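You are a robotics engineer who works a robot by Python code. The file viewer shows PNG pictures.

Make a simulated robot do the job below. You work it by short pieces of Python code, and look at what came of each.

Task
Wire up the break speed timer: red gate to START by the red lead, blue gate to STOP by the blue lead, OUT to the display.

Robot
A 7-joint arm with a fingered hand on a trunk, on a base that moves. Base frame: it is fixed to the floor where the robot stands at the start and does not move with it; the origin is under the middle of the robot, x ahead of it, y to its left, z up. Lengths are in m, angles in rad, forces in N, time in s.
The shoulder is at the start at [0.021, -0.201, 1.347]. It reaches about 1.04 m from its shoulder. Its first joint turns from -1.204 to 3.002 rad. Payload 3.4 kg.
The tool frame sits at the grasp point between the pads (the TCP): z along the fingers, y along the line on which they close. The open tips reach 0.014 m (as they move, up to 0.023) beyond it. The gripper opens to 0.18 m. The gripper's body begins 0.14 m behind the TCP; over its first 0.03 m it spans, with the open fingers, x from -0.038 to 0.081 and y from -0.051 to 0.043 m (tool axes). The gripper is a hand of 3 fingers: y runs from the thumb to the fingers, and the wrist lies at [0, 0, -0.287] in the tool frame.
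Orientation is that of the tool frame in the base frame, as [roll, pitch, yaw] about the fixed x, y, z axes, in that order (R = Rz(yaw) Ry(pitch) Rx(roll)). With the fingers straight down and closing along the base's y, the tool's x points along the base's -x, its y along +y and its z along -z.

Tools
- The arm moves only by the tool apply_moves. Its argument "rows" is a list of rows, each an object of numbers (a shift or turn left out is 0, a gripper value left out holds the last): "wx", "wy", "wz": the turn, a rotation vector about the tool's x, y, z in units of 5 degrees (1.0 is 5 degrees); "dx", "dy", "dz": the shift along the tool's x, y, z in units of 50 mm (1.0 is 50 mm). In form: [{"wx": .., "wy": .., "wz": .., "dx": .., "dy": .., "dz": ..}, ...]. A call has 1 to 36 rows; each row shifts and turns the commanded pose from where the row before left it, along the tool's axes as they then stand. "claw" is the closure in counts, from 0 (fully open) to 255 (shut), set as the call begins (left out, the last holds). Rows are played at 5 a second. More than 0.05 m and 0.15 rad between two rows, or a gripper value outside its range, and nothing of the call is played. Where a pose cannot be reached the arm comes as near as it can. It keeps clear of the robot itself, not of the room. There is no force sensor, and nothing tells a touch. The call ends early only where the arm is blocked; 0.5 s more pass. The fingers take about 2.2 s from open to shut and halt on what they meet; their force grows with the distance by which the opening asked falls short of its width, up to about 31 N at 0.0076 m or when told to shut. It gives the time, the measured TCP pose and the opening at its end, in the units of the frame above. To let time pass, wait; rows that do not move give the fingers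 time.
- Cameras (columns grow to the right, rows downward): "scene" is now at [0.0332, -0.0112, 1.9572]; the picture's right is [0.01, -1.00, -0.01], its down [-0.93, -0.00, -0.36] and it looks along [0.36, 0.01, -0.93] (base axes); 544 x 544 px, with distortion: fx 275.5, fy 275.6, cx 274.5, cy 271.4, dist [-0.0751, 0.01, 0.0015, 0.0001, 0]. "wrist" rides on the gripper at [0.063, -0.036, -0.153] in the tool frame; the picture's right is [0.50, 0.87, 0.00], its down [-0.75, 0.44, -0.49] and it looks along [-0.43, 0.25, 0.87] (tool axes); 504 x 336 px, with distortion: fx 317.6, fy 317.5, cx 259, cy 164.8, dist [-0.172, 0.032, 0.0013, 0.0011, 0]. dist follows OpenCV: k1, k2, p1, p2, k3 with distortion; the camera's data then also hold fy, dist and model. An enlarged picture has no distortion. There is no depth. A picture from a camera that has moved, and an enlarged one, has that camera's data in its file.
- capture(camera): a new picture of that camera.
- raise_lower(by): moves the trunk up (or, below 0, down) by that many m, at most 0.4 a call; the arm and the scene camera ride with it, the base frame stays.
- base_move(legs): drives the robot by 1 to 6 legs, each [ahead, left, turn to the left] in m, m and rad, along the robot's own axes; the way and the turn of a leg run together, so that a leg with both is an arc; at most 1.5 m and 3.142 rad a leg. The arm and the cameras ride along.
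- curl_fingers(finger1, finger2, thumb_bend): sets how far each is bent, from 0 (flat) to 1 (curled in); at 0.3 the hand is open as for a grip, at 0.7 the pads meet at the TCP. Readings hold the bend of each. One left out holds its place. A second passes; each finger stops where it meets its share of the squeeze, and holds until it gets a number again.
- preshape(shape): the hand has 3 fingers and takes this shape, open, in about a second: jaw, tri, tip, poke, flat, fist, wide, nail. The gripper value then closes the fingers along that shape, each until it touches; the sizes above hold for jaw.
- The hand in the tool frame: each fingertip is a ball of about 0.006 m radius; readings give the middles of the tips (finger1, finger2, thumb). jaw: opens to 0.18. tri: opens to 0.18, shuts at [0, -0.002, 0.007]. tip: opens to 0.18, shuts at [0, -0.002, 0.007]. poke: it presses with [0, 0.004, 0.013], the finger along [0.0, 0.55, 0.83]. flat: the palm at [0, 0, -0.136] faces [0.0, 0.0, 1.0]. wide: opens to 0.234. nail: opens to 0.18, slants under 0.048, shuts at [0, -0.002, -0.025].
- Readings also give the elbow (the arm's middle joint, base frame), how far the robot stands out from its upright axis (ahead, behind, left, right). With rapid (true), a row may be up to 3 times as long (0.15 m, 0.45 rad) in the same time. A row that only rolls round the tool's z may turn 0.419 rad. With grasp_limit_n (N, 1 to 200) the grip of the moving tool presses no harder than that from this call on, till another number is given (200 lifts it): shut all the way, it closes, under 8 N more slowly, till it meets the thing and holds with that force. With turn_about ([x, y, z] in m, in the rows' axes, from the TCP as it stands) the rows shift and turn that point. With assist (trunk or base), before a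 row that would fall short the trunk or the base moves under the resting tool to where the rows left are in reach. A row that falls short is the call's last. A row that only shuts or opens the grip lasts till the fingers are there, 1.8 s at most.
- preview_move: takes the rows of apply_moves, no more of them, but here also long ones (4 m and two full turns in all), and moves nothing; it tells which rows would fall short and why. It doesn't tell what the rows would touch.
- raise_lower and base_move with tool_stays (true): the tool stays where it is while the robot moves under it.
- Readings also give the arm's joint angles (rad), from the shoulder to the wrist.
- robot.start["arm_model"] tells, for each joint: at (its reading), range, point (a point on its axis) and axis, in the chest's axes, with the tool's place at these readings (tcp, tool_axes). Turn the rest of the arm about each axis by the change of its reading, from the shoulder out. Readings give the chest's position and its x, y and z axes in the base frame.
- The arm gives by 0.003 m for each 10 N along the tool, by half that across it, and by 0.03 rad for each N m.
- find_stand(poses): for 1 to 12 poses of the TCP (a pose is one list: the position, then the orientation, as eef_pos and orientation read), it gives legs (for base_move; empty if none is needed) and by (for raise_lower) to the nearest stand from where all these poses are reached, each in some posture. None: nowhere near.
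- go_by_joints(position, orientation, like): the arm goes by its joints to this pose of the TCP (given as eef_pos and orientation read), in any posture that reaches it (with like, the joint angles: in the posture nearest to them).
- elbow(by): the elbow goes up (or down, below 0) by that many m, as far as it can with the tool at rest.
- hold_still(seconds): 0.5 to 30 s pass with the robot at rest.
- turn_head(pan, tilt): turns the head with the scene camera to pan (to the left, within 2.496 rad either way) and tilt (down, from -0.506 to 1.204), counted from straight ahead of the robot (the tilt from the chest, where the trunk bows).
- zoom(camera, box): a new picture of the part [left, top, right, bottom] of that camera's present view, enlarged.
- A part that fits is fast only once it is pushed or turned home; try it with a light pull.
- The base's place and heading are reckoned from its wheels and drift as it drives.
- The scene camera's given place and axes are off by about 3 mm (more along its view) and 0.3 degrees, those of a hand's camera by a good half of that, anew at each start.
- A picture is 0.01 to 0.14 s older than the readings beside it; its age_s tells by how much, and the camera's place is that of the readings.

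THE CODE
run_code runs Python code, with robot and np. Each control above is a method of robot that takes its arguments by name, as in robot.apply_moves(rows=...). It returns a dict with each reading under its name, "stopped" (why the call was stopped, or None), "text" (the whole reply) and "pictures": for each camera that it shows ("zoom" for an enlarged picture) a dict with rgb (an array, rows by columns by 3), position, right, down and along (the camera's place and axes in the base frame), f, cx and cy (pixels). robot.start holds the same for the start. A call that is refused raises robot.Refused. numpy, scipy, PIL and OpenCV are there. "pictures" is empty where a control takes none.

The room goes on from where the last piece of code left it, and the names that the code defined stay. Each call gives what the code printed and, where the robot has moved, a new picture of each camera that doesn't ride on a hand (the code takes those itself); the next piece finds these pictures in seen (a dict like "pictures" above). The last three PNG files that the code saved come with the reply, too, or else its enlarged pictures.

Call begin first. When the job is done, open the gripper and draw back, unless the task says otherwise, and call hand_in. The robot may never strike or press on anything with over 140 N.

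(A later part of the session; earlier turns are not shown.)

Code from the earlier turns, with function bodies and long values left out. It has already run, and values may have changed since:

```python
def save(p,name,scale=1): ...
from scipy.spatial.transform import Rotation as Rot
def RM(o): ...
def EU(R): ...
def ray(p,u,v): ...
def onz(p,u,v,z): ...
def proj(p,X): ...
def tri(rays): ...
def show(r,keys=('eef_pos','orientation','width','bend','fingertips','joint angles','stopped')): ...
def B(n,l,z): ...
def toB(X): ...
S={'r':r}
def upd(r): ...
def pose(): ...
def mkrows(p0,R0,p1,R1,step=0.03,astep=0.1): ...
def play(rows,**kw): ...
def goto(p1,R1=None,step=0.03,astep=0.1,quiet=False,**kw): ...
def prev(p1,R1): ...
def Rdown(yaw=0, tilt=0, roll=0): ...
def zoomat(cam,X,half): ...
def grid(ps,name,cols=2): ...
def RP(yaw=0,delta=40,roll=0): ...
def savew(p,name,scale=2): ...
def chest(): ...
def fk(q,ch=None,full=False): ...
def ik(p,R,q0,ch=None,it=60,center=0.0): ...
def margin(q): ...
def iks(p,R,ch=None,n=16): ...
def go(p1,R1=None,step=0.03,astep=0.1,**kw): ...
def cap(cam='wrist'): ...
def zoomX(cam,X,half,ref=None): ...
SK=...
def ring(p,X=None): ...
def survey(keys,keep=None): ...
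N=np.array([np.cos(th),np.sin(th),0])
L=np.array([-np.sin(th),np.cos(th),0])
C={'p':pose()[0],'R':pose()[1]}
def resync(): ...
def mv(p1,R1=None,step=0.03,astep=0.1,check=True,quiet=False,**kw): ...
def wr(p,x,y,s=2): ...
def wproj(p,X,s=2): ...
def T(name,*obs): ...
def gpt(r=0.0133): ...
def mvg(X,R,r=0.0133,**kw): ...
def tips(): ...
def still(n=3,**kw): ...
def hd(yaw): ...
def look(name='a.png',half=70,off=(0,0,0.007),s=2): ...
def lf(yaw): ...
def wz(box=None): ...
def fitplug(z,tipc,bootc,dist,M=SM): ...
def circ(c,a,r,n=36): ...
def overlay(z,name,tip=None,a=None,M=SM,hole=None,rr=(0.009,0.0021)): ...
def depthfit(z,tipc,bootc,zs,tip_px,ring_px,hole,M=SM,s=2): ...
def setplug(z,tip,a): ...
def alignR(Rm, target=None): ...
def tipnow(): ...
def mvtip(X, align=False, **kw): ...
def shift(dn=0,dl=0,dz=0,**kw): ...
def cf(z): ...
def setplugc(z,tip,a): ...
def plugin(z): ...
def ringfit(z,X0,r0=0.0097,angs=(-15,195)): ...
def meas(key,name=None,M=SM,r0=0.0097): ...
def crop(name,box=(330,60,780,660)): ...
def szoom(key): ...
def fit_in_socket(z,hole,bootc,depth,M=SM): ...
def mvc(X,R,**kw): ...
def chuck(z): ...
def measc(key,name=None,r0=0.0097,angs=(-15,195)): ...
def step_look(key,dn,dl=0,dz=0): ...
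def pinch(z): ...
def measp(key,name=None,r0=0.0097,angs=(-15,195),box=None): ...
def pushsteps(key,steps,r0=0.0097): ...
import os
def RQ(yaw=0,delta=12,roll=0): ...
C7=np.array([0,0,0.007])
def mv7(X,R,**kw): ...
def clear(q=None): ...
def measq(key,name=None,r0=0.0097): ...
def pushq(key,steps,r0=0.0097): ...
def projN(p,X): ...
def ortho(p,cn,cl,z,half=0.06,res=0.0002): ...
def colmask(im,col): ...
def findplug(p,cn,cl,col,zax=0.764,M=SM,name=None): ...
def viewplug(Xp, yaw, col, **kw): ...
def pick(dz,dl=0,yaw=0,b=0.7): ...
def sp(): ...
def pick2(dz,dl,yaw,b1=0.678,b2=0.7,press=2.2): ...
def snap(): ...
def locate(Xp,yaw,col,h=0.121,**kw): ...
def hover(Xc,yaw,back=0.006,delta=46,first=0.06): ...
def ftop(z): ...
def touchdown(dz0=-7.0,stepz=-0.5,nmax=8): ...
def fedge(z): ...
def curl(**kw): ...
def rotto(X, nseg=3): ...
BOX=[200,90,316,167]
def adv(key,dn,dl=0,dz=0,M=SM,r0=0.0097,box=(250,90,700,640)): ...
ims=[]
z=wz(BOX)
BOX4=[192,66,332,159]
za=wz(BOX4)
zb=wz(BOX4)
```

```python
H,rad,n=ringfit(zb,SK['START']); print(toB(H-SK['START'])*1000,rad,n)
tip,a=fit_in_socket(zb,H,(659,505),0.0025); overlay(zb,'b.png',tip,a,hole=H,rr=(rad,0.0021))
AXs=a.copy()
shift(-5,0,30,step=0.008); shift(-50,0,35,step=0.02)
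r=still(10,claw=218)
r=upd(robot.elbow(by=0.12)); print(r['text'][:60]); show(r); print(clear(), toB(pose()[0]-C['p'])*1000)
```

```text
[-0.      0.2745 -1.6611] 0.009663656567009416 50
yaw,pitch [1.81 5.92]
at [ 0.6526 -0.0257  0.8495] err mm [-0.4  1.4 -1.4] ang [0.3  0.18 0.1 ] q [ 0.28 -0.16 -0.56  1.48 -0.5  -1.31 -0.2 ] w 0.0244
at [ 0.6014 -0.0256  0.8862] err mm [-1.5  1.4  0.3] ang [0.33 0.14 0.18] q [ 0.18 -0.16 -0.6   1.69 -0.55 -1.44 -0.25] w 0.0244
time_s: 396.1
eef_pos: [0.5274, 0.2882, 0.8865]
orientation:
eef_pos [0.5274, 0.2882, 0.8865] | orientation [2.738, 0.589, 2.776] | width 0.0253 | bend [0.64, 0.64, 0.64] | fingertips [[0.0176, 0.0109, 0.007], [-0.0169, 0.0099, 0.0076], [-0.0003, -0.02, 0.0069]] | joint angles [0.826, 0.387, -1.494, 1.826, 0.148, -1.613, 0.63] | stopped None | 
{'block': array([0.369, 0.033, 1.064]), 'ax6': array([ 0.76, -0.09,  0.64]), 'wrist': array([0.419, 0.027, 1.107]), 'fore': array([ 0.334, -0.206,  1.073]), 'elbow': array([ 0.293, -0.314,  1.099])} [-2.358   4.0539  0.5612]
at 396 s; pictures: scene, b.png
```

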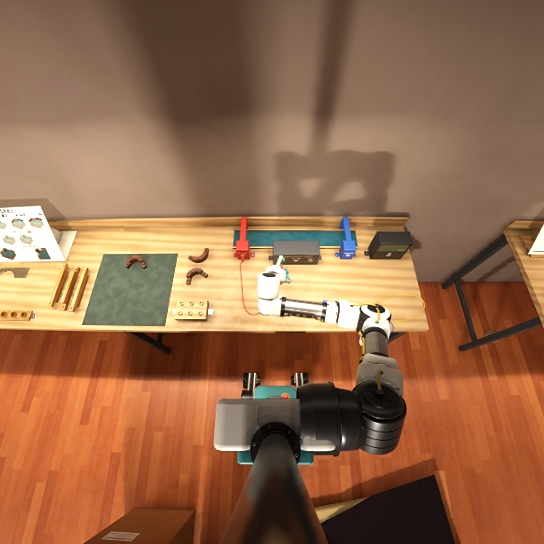

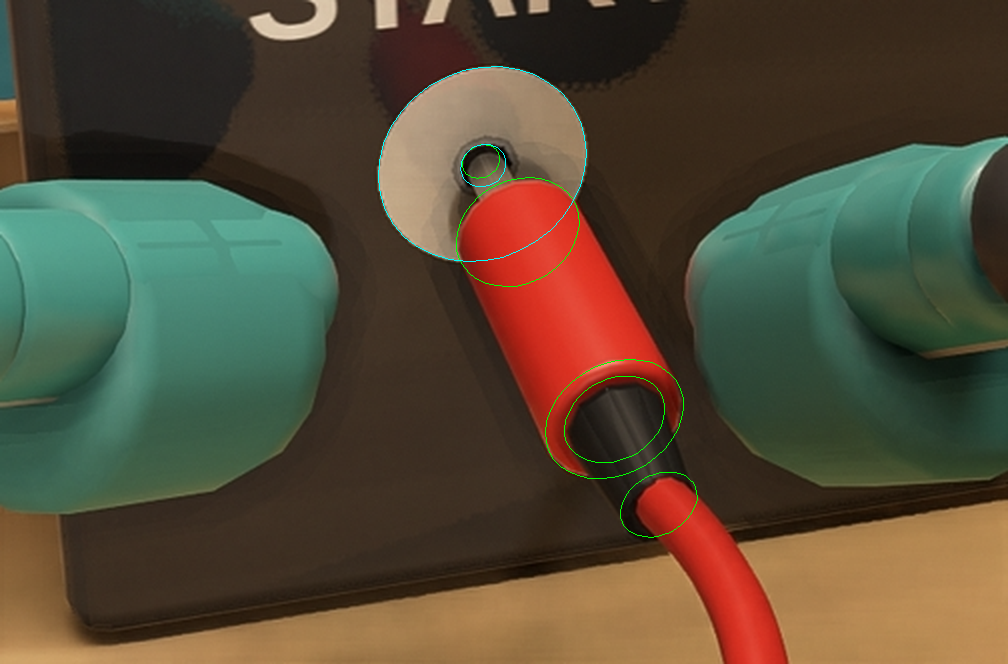

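```python
def toQ(key,station,dl,dz,delta=16,r0=0.0097):
    mv7(SK[key]+B(-0.085,0,0.07),RQ(0,30),step=0.02)
    Rq=RQ(0,delta)
    mv7(SK[key]+B(-station/1000,0,0.045),Rq,step=0.012,astep=0.06); c=clear(); print(c)
    assert c['block'][2]-0.049>0.826 and c['fore'][2]>0.9, 'low forearm'
    e,z=measq(key,None,r0); er=toB(SK[key]-pose()[0]-pose()[1]@C7)*1000
    shift(er[0]-station,er[1]+dl,er[2]+dz+10,step=0.008)
    e,z=measq(key,None,r0)
    er=toB(SK[key]-pose()[0]-pose()[1]@C7)*1000
    shift(er[0]-station,er[1]+dl,er[2]+dz+2); e,z=measq(key,None,r0)
    shift(e[0]-station,e[1]+dl,e[2]+dz); upd(robot.hold_still(seconds=0.5))
    e,z=measq(key,'a.png',r0); print(clear()); grid([szoom(key)],'b.png',1)
toQ('START',44,-1.2,-3.5,delta=17)
```

```text
at [ 0.5882 -0.0289  0.8796] err mm [-1.3  0.  -0.2] ang [ 0.23  0.38 -0.15] q [ 1.15  0.47 -2.18  1.88 -0.17 -1.44 -1.  ] w 0.0253
at [ 0.6285 -0.0269  0.8521] err mm [-1.3  2.  -1.2] ang [ 0.23  0.31 -0.32] q [ 1.01  0.4  -2.16  1.56 -0.44 -1.41 -0.88] w 0.0253
{'block': array([ 0.337, -0.064,  0.891]), 'ax6': array([0.23, 0.63, 0.74]), 'wrist': array([ 0.353, -0.022,  0.94 ]), 'fore': array([ 0.343, -0.248,  1.047]), 'elbow': array([ 0.321, -0.322,  1.137])}
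hole - chuck mm [ 46.54  -2.86 -43.4 ] r 11.54 14 | by reading [ 45.3  -2.  -43.7]
at [ 0.6292 -0.0316  0.8183] err mm [-2.   0.5  2.2] ang [ 0.23  0.2  -0.44] q [ 0.96  0.37 -2.17  1.45 -0.48 -1.36 -0.83] w 0.0253
hole - chuck mm [ 45.28   2.47 -10.74] r 9.68 40 | by reading [ 44.7   2.7 -10. ]
at [ 0.6306 -0.0291  0.8062] err mm [-1.3  1.6  1.6] ang [ 0.23  0.31 -0.44] q [ 0.94  0.35 -2.17  1.4  -0.48 -1.35 -0.81] w 0.0253
hole - chuck mm [43.98  0.23  1.09] r 9.66 23 | by reading [43.3  0.2  2.2]
at [ 0.6289 -0.0297  0.8035] err mm [-3.   1.9  1.3] ang [ 0.23  0.31 -0.44] q [ 0.94  0.35 -2.17  1.4  -0.48 -1.35 -0.81] w 0.0253
hole - chuck mm [44.76  1.09  3.76] r 9.66 21 | by reading [45.1  0.6  5.1]
{'block': array([ 0.341, -0.07 ,  0.845]), 'ax6': array([0.22, 0.69, 0.69]), 'wrist': array([ 0.355, -0.024,  0.89 ]), 'fore': array([ 0.336, -0.24 ,  1.017]), 'elbow': array([ 0.309, -0.304,  1.112])}
at 406 s; pictures: scene, a.png, b.png
```

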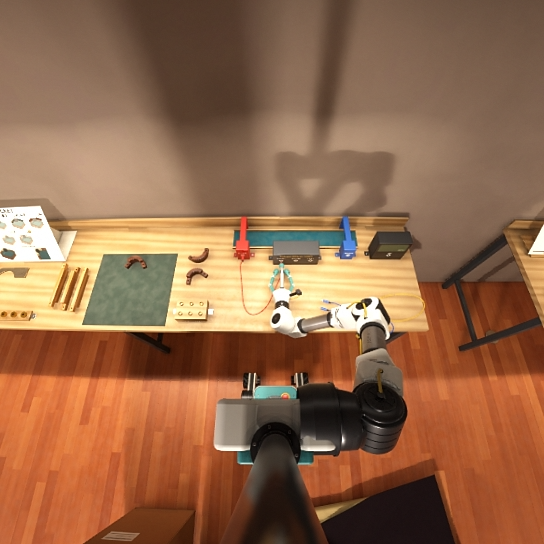

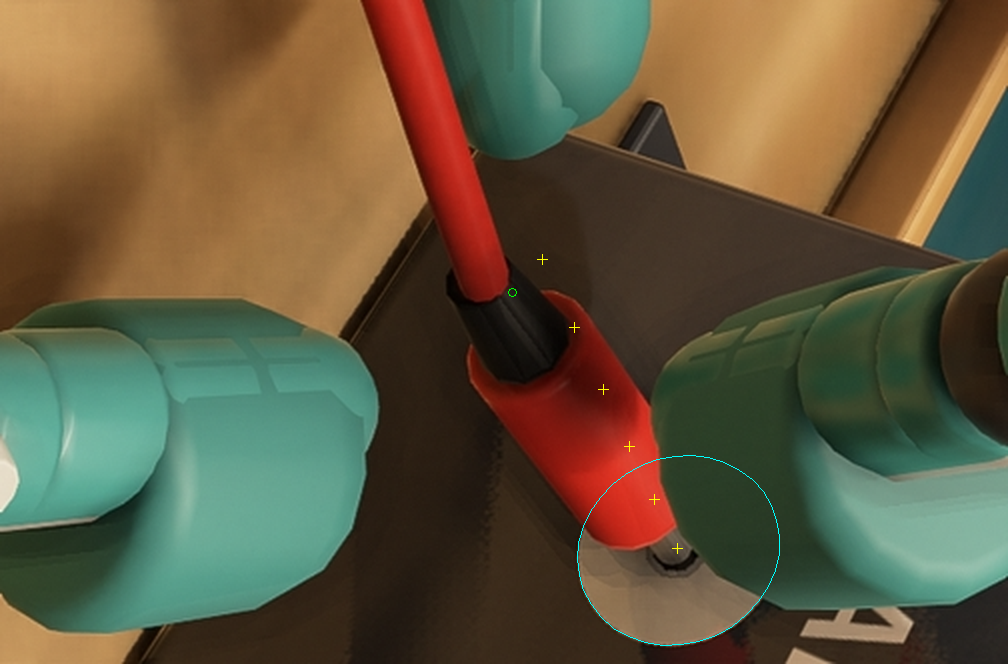

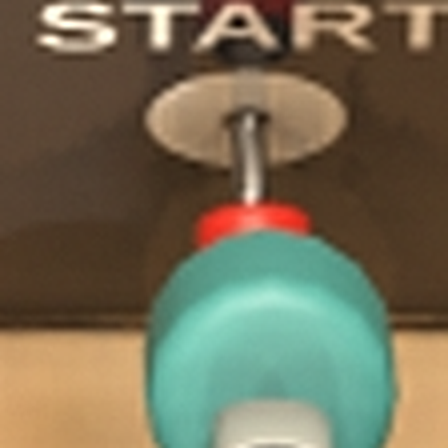

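```python
shift(1,0,-0.5,quiet=True)
r=still(8,claw=255,grasp_limit_n=200); show(r); upd(robot.hold_still(seconds=0.5))
e,z=measq('START','b.png')
def swing(key,e,frac=0.7):
    # bring the grip onto the socket's axis, turning about the hole by a part of the angle
    v=B(*e)/np.linalg.norm(e); ax=np.cross(v,N); dR=Rot.from_rotvec(ax*frac).as_matrix()
    c=C['p']+C['R']@C7+B(0,e[1],e[2])/1000; R1=dR@C['R']
    mv(c-R1@C7,R1,step=0.002,astep=0.03,check=False)
swing('START',e); upd(robot.hold_still(seconds=0.5))
e,z=measq('START','a.png'); grid([szoom('START')],'c.png',1)
```

```text
eef_pos [0.5574, 0.2985, 0.8008] | orientation [-1.873, 0.004, -1.038] | width 0.0022 | bend [0.7, 0.7, 0.74] | fingertips [[0.0062, 0.0002, 0.0057], [-0.0047, 0.0009, 0.0062], [0.0, 0.0, 0.004]] | joint angles [0.934, 0.346, -2.173, 1.389, -0.485, -1.339, -0.803] | stopped None | 
hole - chuck mm [43.44  1.58  5.1 ] r 9.67 37 | by reading [42.3  0.7  7.6]
at [ 0.6297 -0.0286  0.8073] err mm [-3.3  1.3 -0.1] ang [0.35 0.21 0.03] q [ 0.96  0.36 -2.14  1.47 -0.39 -1.33 -0.88] w 0.0023
hole - chuck mm [44.    0.29 -0.  ] r 9.67 36 | by reading [44.3 -0.2  1.3]
at 411 s; pictures: scene, b.png, a.png, c.png
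```

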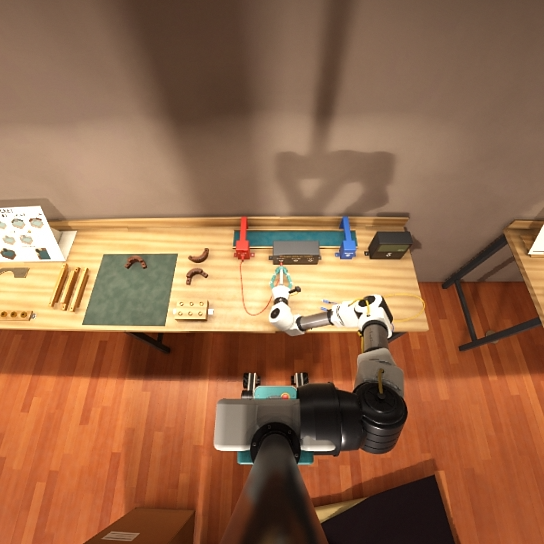

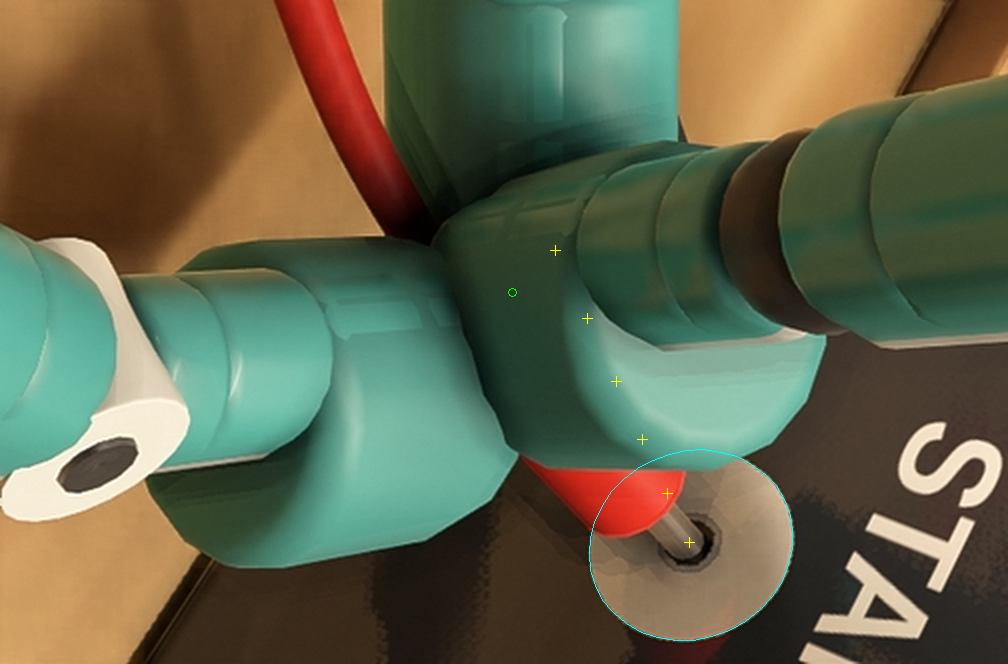

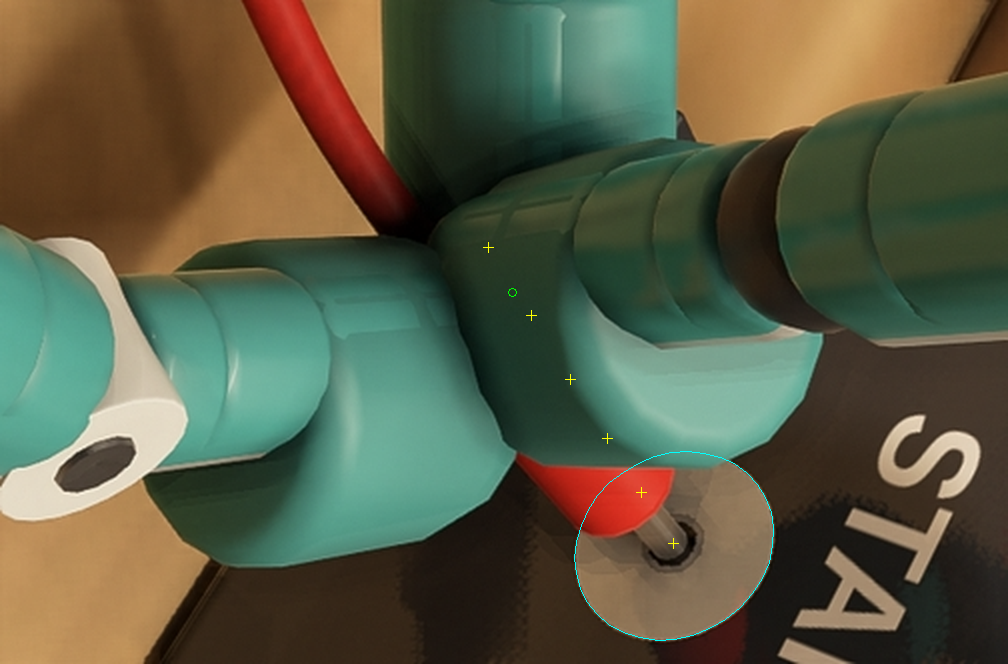

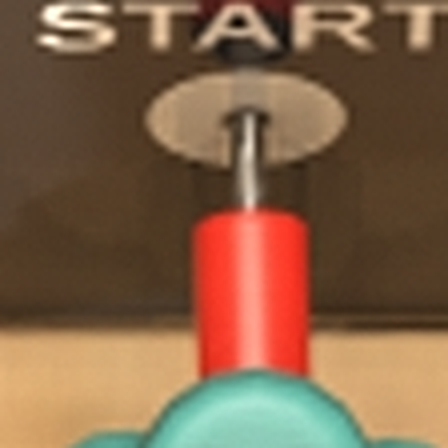

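```python
shift(0,0,2.5)
r=still(3,claw=220); show(r); upd(robot.hold_still(seconds=0.5))
e,z=measq('START','a.png'); grid([szoom('START')],'c.png',1)
```

```text
at [ 0.6303 -0.0297  0.8101] err mm [-2.7  0.1  0.2] ang [0.18 0.1  0.15] q [ 0.98  0.36 -2.16  1.48 -0.38 -1.34 -0.87] w 0.0023
eef_pos [0.5562, 0.2978, 0.8102] | orientation [-1.951, 0.002, -1.055] | width 0.0237 | bend [0.65, 0.65, 0.65] | fingertips [[0.0156, 0.009, 0.0075], [-0.0157, 0.0089, 0.0066], [0.0, -0.0182, 0.0076]] | joint angles [0.977, 0.363, -2.159, 1.478, -0.382, -1.335, -0.869] | stopped None | 
hole - chuck mm [45.08  0.28 -3.32] r 9.7 22 | by reading [43.8  0.8 -1.3]
at 414 s; pictures: scene, a.png, c.png
```

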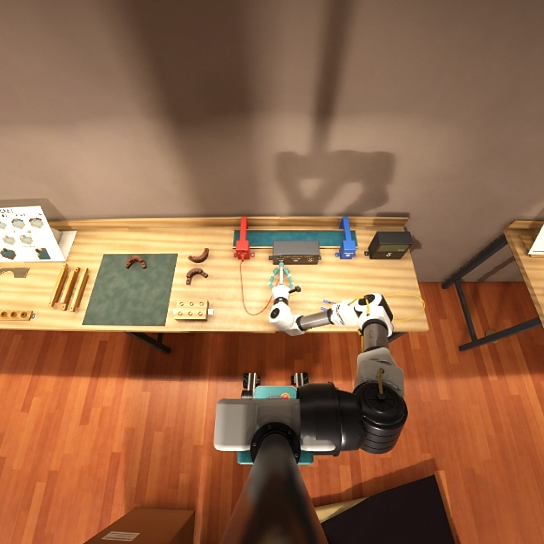

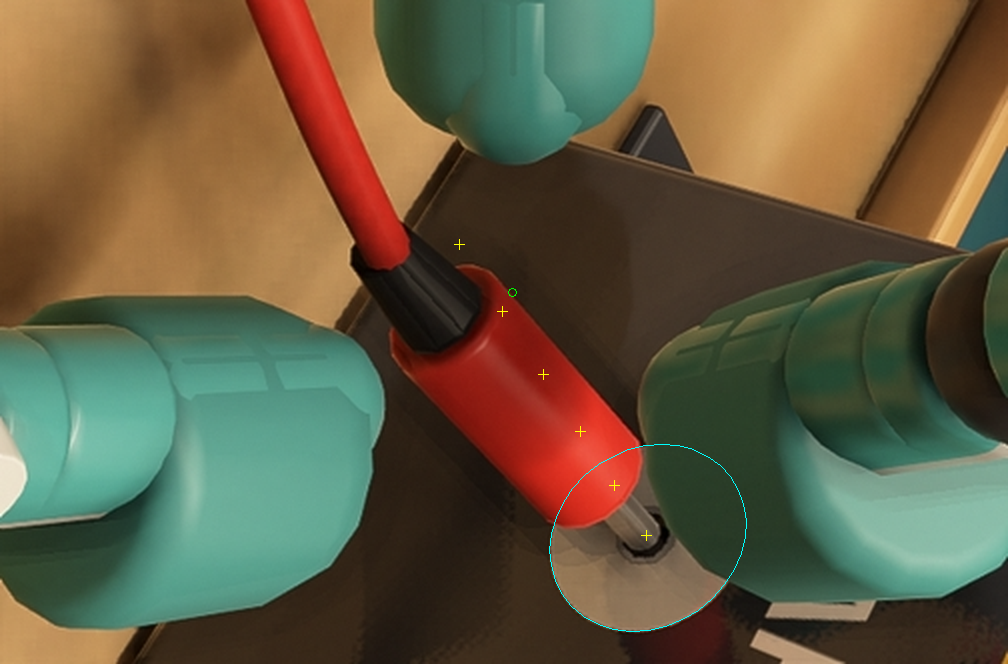

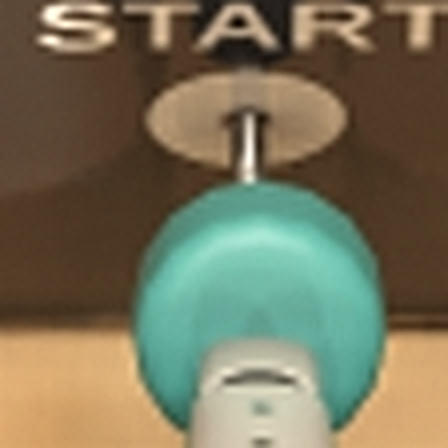

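```python
tip,a=fit_in_socket(z,z['H'],(381,246),0.002)
st=44; dz=-a[2]*st; dl=-(a@L)*st; print(dl,dz)
c=C['p']+C['R']@C7; Rq=RQ(0,17)
mv(c+B(e[0]-st,e[1]+dl,e[2]+dz-1.5)/1000-Rq@C7,Rq,step=0.004,astep=0.03,check=False); upd(robot.hold_still(seconds=0.5)); print(clear())
e,z=measq('START','b.png')
curl(finger1=0.672,finger2=0.672); curl(finger1=0.692,finger2=0.692); show(S['r'])
e,z=measq('START','a.png')
```

```text
yaw,pitch [ 1.36 10.13]
-1.027001058131463 -7.735209274215145
at [ 0.6315 -0.0279  0.7969] err mm [-2.4  2.9  0.1] ang [0.29 0.32 0.08] q [ 0.94  0.34 -2.19  1.37 -0.48 -1.33 -0.78] w 0.0237
{'block': array([ 0.343, -0.073,  0.839]), 'ax6': array([0.21, 0.71, 0.67]), 'wrist': array([ 0.357, -0.026,  0.883]), 'fore': array([ 0.337, -0.238,  1.015]), 'elbow': array([ 0.31 , -0.301,  1.111])}
hole - chuck mm [44.01  1.12 10.03] r 9.77 13 | by reading [42.3 -1.1 11.3]
eef_pos [0.5565, 0.3, 0.7971] | orientation [-1.873, 0.005, -1.031] | width 0.0089 | bend [0.69, 0.69, 0.65] | fingertips [[0.007, 0.0041, 0.0068], [-0.0061, 0.0044, 0.0069], [0.0, -0.0182, 0.0076]] | joint angles [0.935, 0.337, -2.189, 1.368, -0.485, -1.328, -0.785] | stopped None | 
hole - chuck mm [43.96  1.03 10.09] r 9.74 13 | by reading [42.3 -1.2 11.3]
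at 418 s; pictures: scene, b.png, a.png
```

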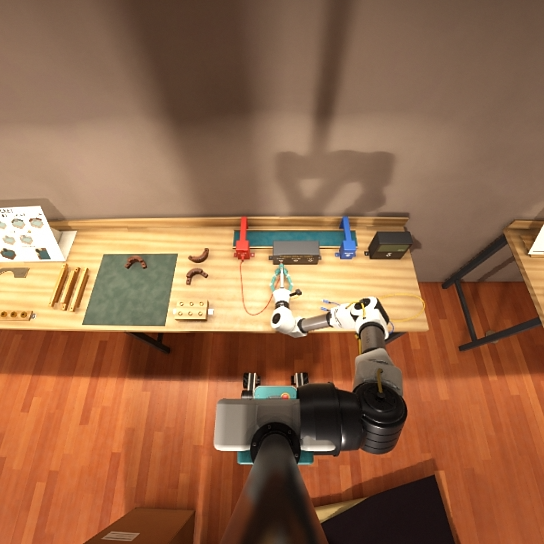

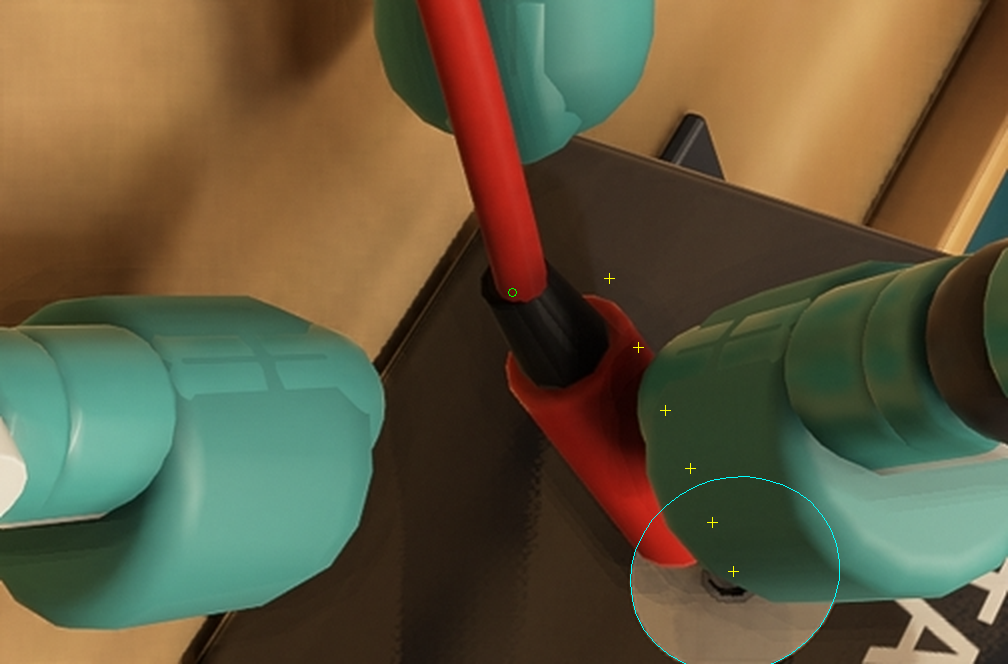

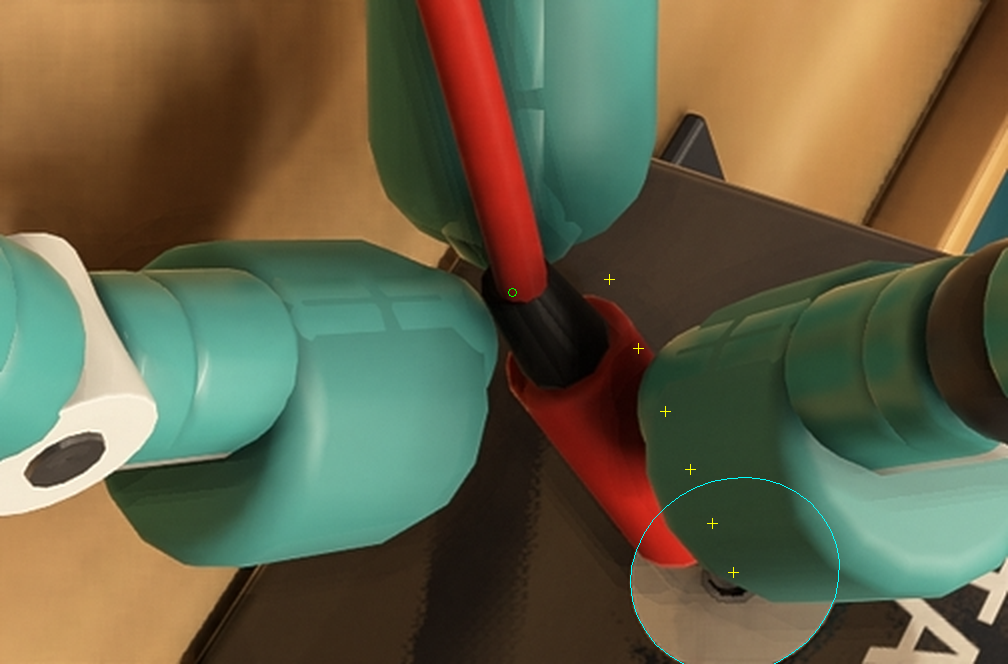

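```python
ims=[]
def snapq(key,r0=0.0097):
    e,z=measq(key,'t.png',r0); ims.append(crop('t.png',(350,150,800,650))); os.remove('t.png'); print('    ',S['r']['fingertips'],S['r']['bend']); return e
shift(0.5,0,4,step=0.002); e=snapq('START')
shift(0.5,0.3,4.5,step=0.002); e=snapq('START')
curl(thumb_bend=0.682); e=snapq('START')
grid(ims,'a.png',3); grid([szoom('START')],'c.png',1)
```

```text
at [ 0.6329 -0.029   0.8008] err mm [-1.6  1.8  0. ] ang [0.29 0.32 0.08] q [ 0.94  0.34 -2.18  1.38 -0.48 -1.33 -0.79] w 0.0089
hole - chuck mm [41.28 -0.07  7.81] r 9.67 15 | by reading [41.   0.1  7.6]
     [[0.0082, 0.0033, 0.0068], [-0.0061, 0.0044, 0.0069], [0.0, -0.0182, 0.0076]] [0.69, 0.69, 0.65]
at [ 0.634  -0.0291  0.8051] err mm [-1.   1.4 -0.2] ang [0.29 0.32 0.08] q [ 0.95  0.35 -2.18  1.4  -0.48 -1.34 -0.8 ] w 0.0089
hole - chuck mm [41.59 -0.21  1.78] r 9.67 24 | by reading [39.9  0.1  3.3]
     [[0.0082, 0.0033, 0.0068], [-0.0061, 0.0044, 0.0069], [0.0, -0.0182, 0.0076]] [0.69, 0.69, 0.65]
hole - chuck mm [41.87 -0.3   1.35] r 9.69 27 | by reading [40.2 -0.   3.2]
     [[0.007, 0.0045, 0.0084], [-0.0078, 0.0026, 0.0075], [0.0, -0.0093, 0.0081]] [0.69, 0.69, 0.69]
at 421 s; pictures: scene, a.png, c.png
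```

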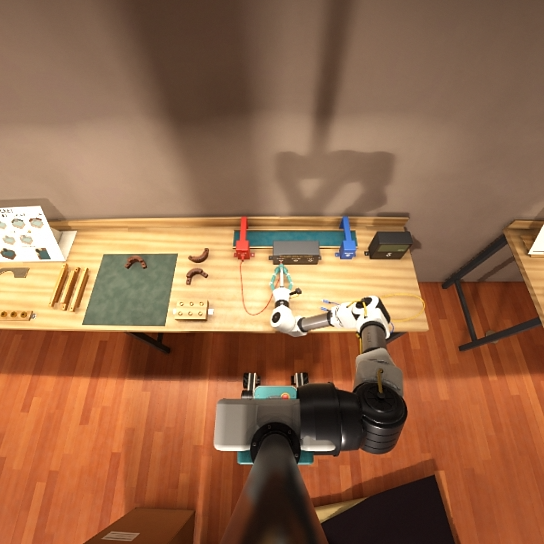

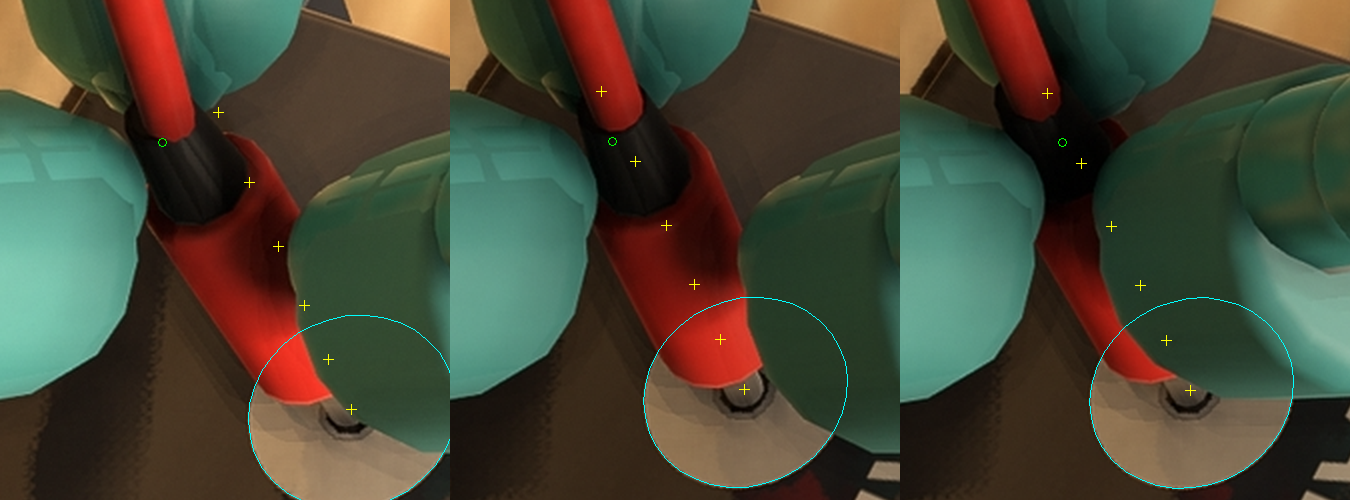

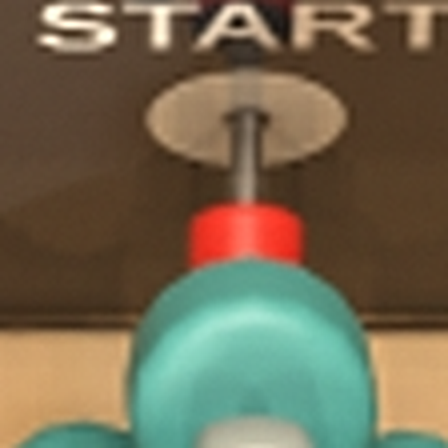

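```python
e=pushq('START',[(2.5,-0.2,0.7),(2.5,0,0),(2.5,-0.3,0)])
```

```text
at [ 0.6349 -0.0268  0.8066] err mm [-2.6  3.8  0.6] ang [0.29 0.32 0.08] q [ 0.95  0.35 -2.18  1.4  -0.48 -1.33 -0.8 ] w 0.0016
hole - chuck mm [39.79 -0.8   1.53] r 9.65 26 | by reading [39.  -2.1  1.8]
    [[0.007, 0.0045, 0.0084], [-0.0078, 0.0026, 0.0075], [0.0, -0.0093, 0.0081]]
at [ 0.637  -0.0294  0.8063] err mm [-3.   1.3  0.3] ang [0.34 0.37 0.08] q [ 0.95  0.35 -2.18  1.39 -0.48 -1.33 -0.8 ] w 0.0029
hole - chuck mm [37.01 -0.56  1.87] r 9.62 25 | by reading [36.9  0.4  2.1]
    [[0.0084, 0.0055, 0.0076], [-0.0078, 0.0047, 0.0068], [-0.0003, -0.012, 0.0067]]
at [ 0.6384 -0.0276  0.8061] err mm [-4.   3.4  0.1] ang [0.34 0.37 0.08] q [ 0.95  0.34 -2.18  1.39 -0.48 -1.32 -0.8 ] w 0.0032
hole - chuck mm [34.47 -0.25  0.93] r 9.66 23 | by reading [35.5 -1.4  2.3]
    [[0.0084, 0.0055, 0.0076], [-0.0078, 0.0047, 0.0068], [0.0001, -0.0129, 0.0084]]
at 423 s; pictures: scene, a.png
```

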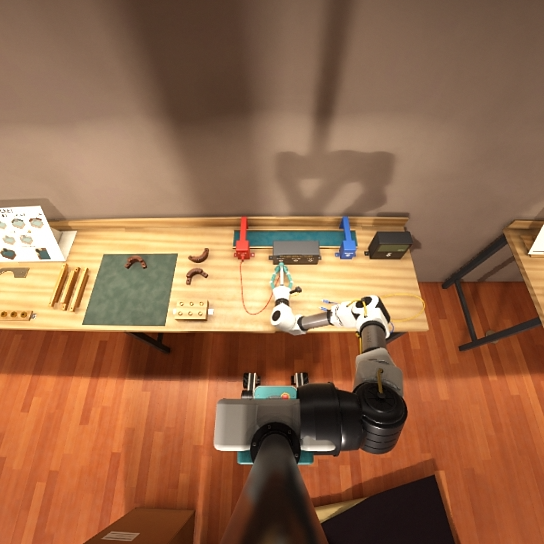

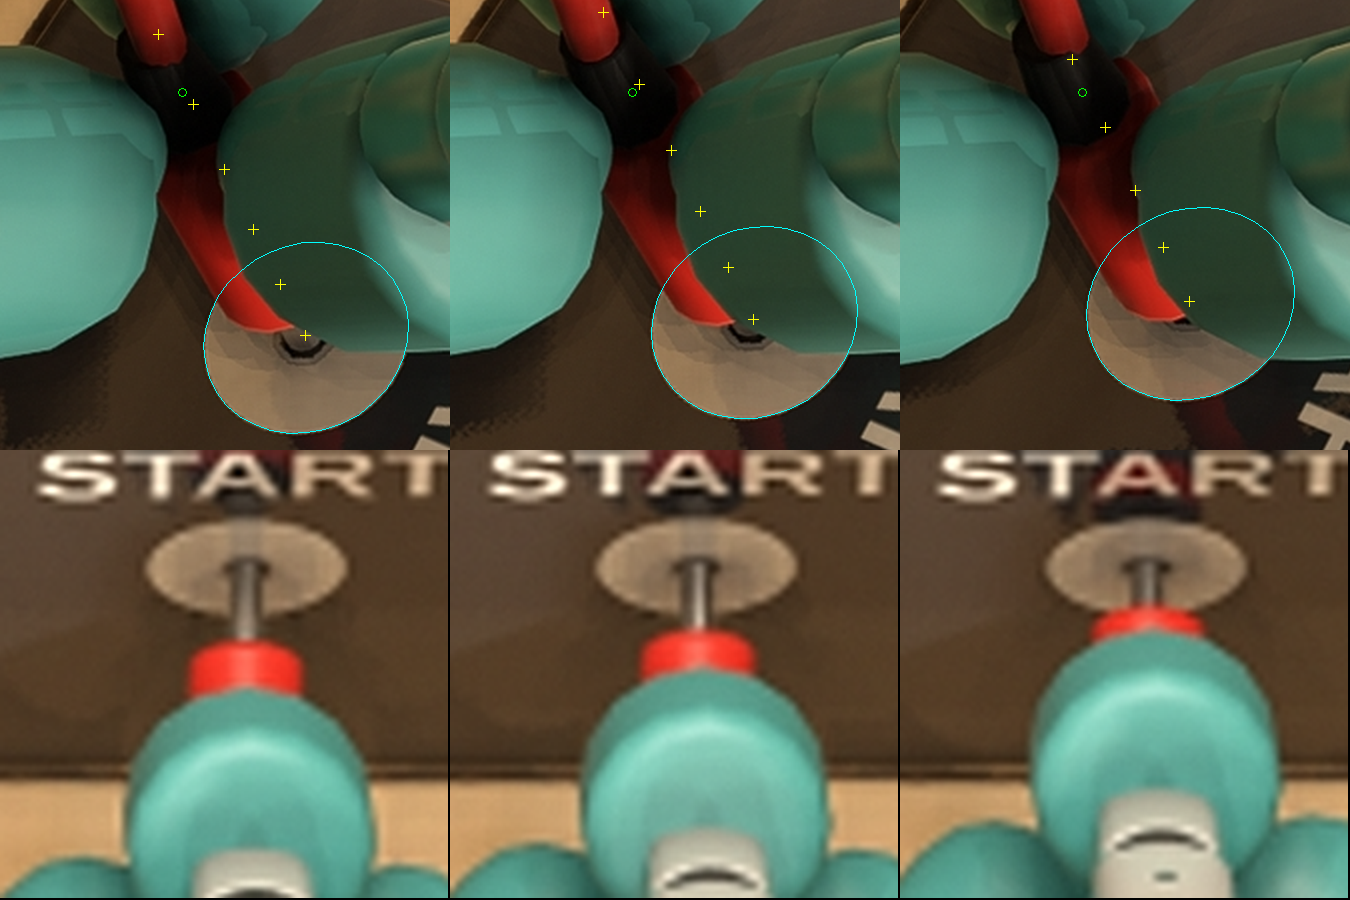

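```python
e=pushq('START',[(2,-0.2,0.3),(2,-0.2,0),(2,-0.3,0)])
```

```text
at [ 0.6406 -0.0289  0.8063] err mm [-3.8  2.3  0. ] ang [0.34 0.37 0.19] q [ 0.95  0.34 -2.17  1.38 -0.48 -1.32 -0.8 ] w 0.0029
hole - chuck mm [33.76 -0.05  0.37] r 9.73 23 | by reading [33.3 -0.1  2.1]
    [[0.0068, 0.0051, 0.0069], [-0.0103, 0.0027, 0.0063], [-0.0002, -0.0113, 0.0069]]
at [ 0.6442 -0.0291  0.8075] err mm [-2.2  2.3  1.2] ang [0.34 0.2  0.08] q [ 0.96  0.34 -2.17  1.38 -0.48 -1.31 -0.8 ] w 0.0026
hole - chuck mm [30.84  0.14 -0.22] r 9.64 21 | by reading [29.6  0.1  0.8]
    [[0.011, 0.0016, 0.0079], [-0.0052, 0.0071, 0.0098], [0.0005, -0.0114, 0.0084]]
at [ 0.646  -0.0293  0.8074] err mm [-2.5  2.4  1.1] ang [0.34 0.2  0.08] q [ 0.96  0.34 -2.17  1.37 -0.48 -1.31 -0.8 ] w 0.0054
hole - chuck mm [28.21  2.07  0.16] r 10.74 12 | by reading [27.9  0.3  0.9]
    [[0.0039, 0.01, 0.0079], [-0.0103, -0.0002, 0.0068], [0.0001, -0.0088, 0.0068]]
at 425 s; pictures: scene, a.png
```

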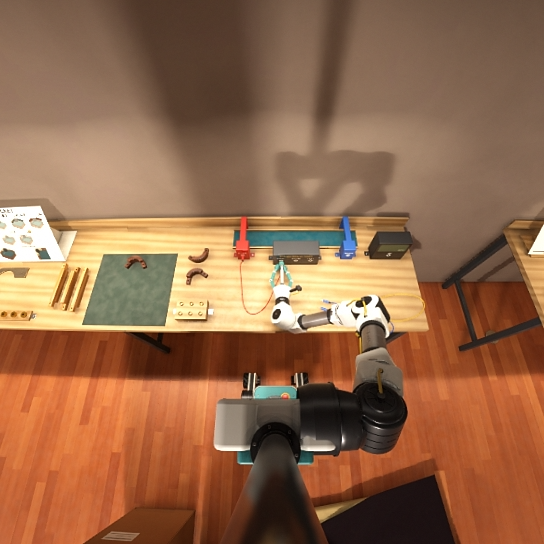

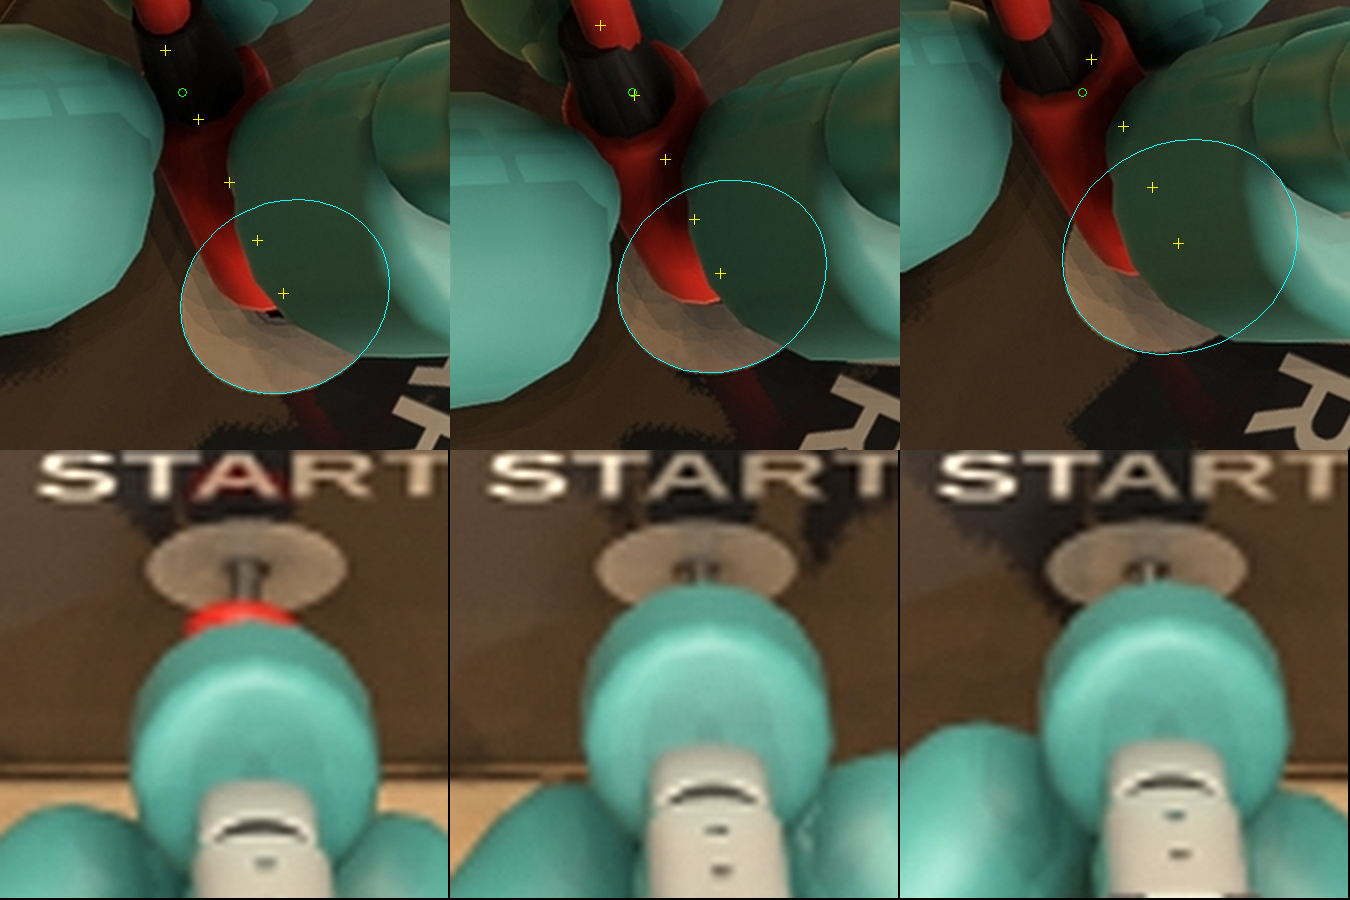

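```python
r=still(3,claw=218); upd(robot.hold_still(seconds=0.5))
shift(-11,0,0); e,z=measq('START')
shift(e[0]-39.5,e[1],e[2]-1.0); upd(robot.hold_still(seconds=0.5)); e,z=measq('START','a.png'); grid([szoom('START')],'c.png',1)
```

```text
at [ 0.6349 -0.0285  0.8067] err mm [-2.5  3.2  0.4] ang [0.34 0.2  0.08] q [ 0.95  0.35 -2.17  1.4  -0.48 -1.33 -0.81] w 0.0272
hole - chuck mm [40.57  1.12  0.05] r 9.72 19 | by reading [39.  -0.5  1.6]
at [ 0.6358 -0.0286  0.8049] err mm [-2.7  2.  -0.4] ang [0.34 0.2  0.08] q [ 0.94  0.35 -2.17  1.39 -0.48 -1.33 -0.8 ] w 0.0272
hole - chuck mm [38.05 -0.39  2.4 ] r 9.65 23 | by reading [38.1 -0.6  3.5]
at 430 s; pictures: scene, a.png, c.png
```

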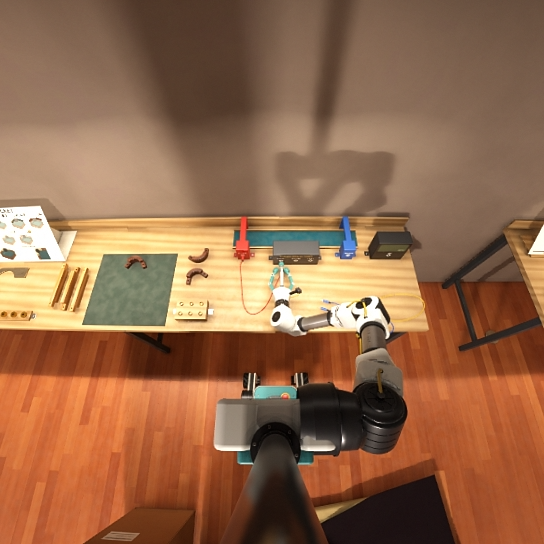

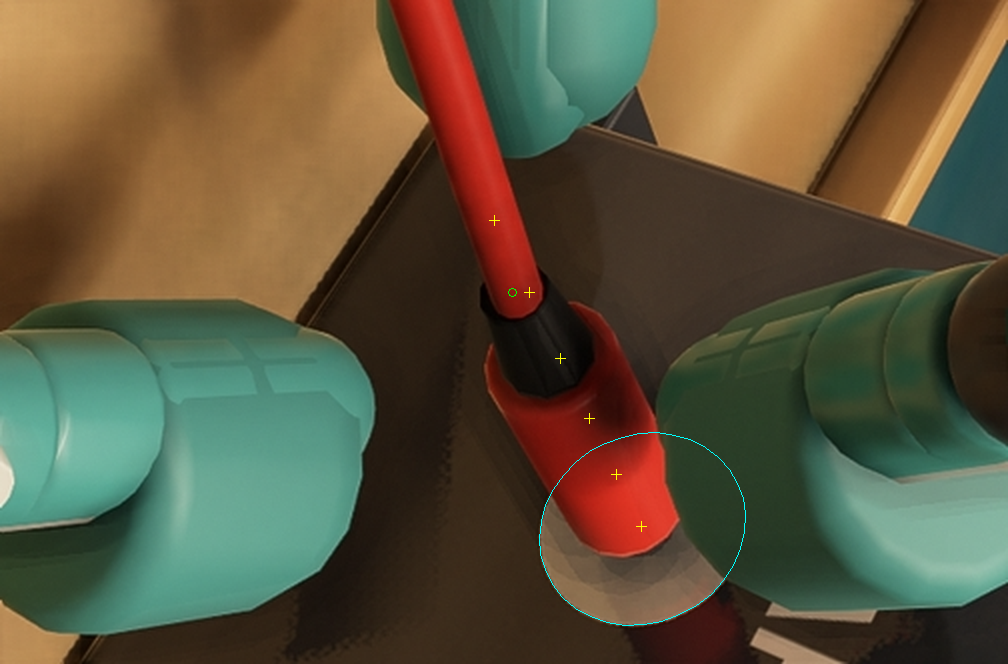

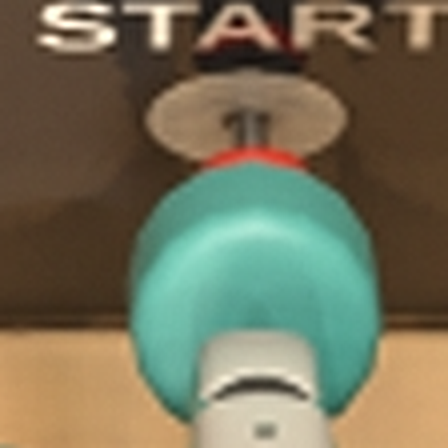

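```python
shift(-1.2,-1.0,1.0)
r=still(8,claw=255,grasp_limit_n=200); show(r); upd(robot.hold_still(seconds=0.5))
e,z=measq('START','b.png')
```

```text
at [ 0.6349 -0.0298  0.8058] err mm [-2.4  1.8 -0.5] ang [0.34 0.2  0.08] q [ 0.94  0.35 -2.17  1.39 -0.48 -1.33 -0.81] w 0.0272
eef_pos [0.5606, 0.3011, 0.8061] | orientation [-1.87, 0.006, -1.031] | width 0.0031 | bend [0.7, 0.69, 0.72] | fingertips [[0.0064, 0.003, 0.0069], [-0.0069, 0.0036, 0.0066], [-0.0006, -0.0055, 0.0062]] | joint angles [0.944, 0.349, -2.173, 1.393, -0.485, -1.328, -0.805] | stopped None | 
hole - chuck mm [39.31  1.5   0.05] r 9.73 24 | by reading [38.3  0.2  2.3]
at 434 s; pictures: scene, b.png
```

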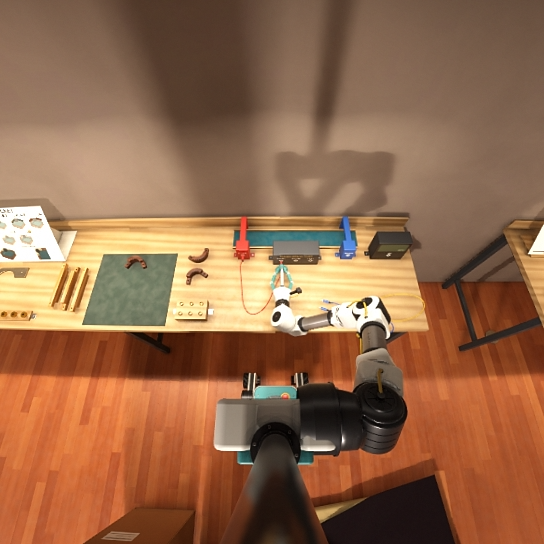

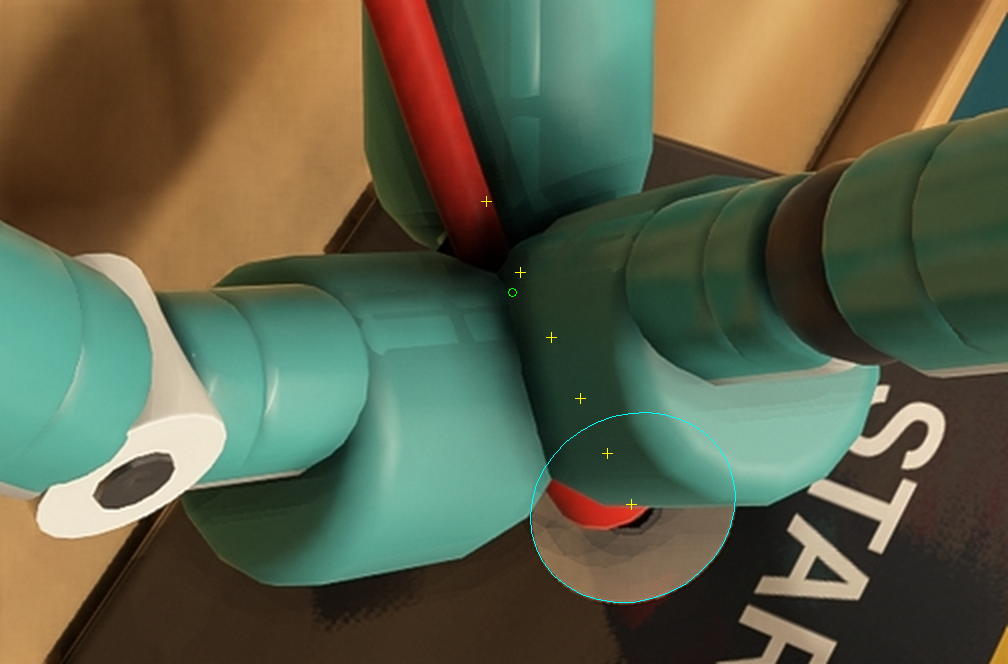

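```python
upd(robot.hold_still(seconds=0.5)); show(S['r'])
e,z=measq('START','b.png'); grid([szoom('START')],'c.png',1)
```

```text
eef_pos [0.5607, 0.3008, 0.8061] | orientation [-1.871, 0.005, -1.033] | width 0.0029 | bend [0.71, 0.7, 0.72] | fingertips [[0.0056, -0.0019, 0.0053], [-0.0053, 0.0042, 0.0071], [0.0001, -0.0032, 0.0061]] | joint angles [0.944, 0.349, -2.171, 1.393, -0.483, -1.33, -0.806] | stopped None | 
hole - chuck mm [39.3   1.57  0.03] r 9.68 24 | by reading [38.3  0.3  2.2]
at 434 s; pictures: scene, b.png, c.png
```

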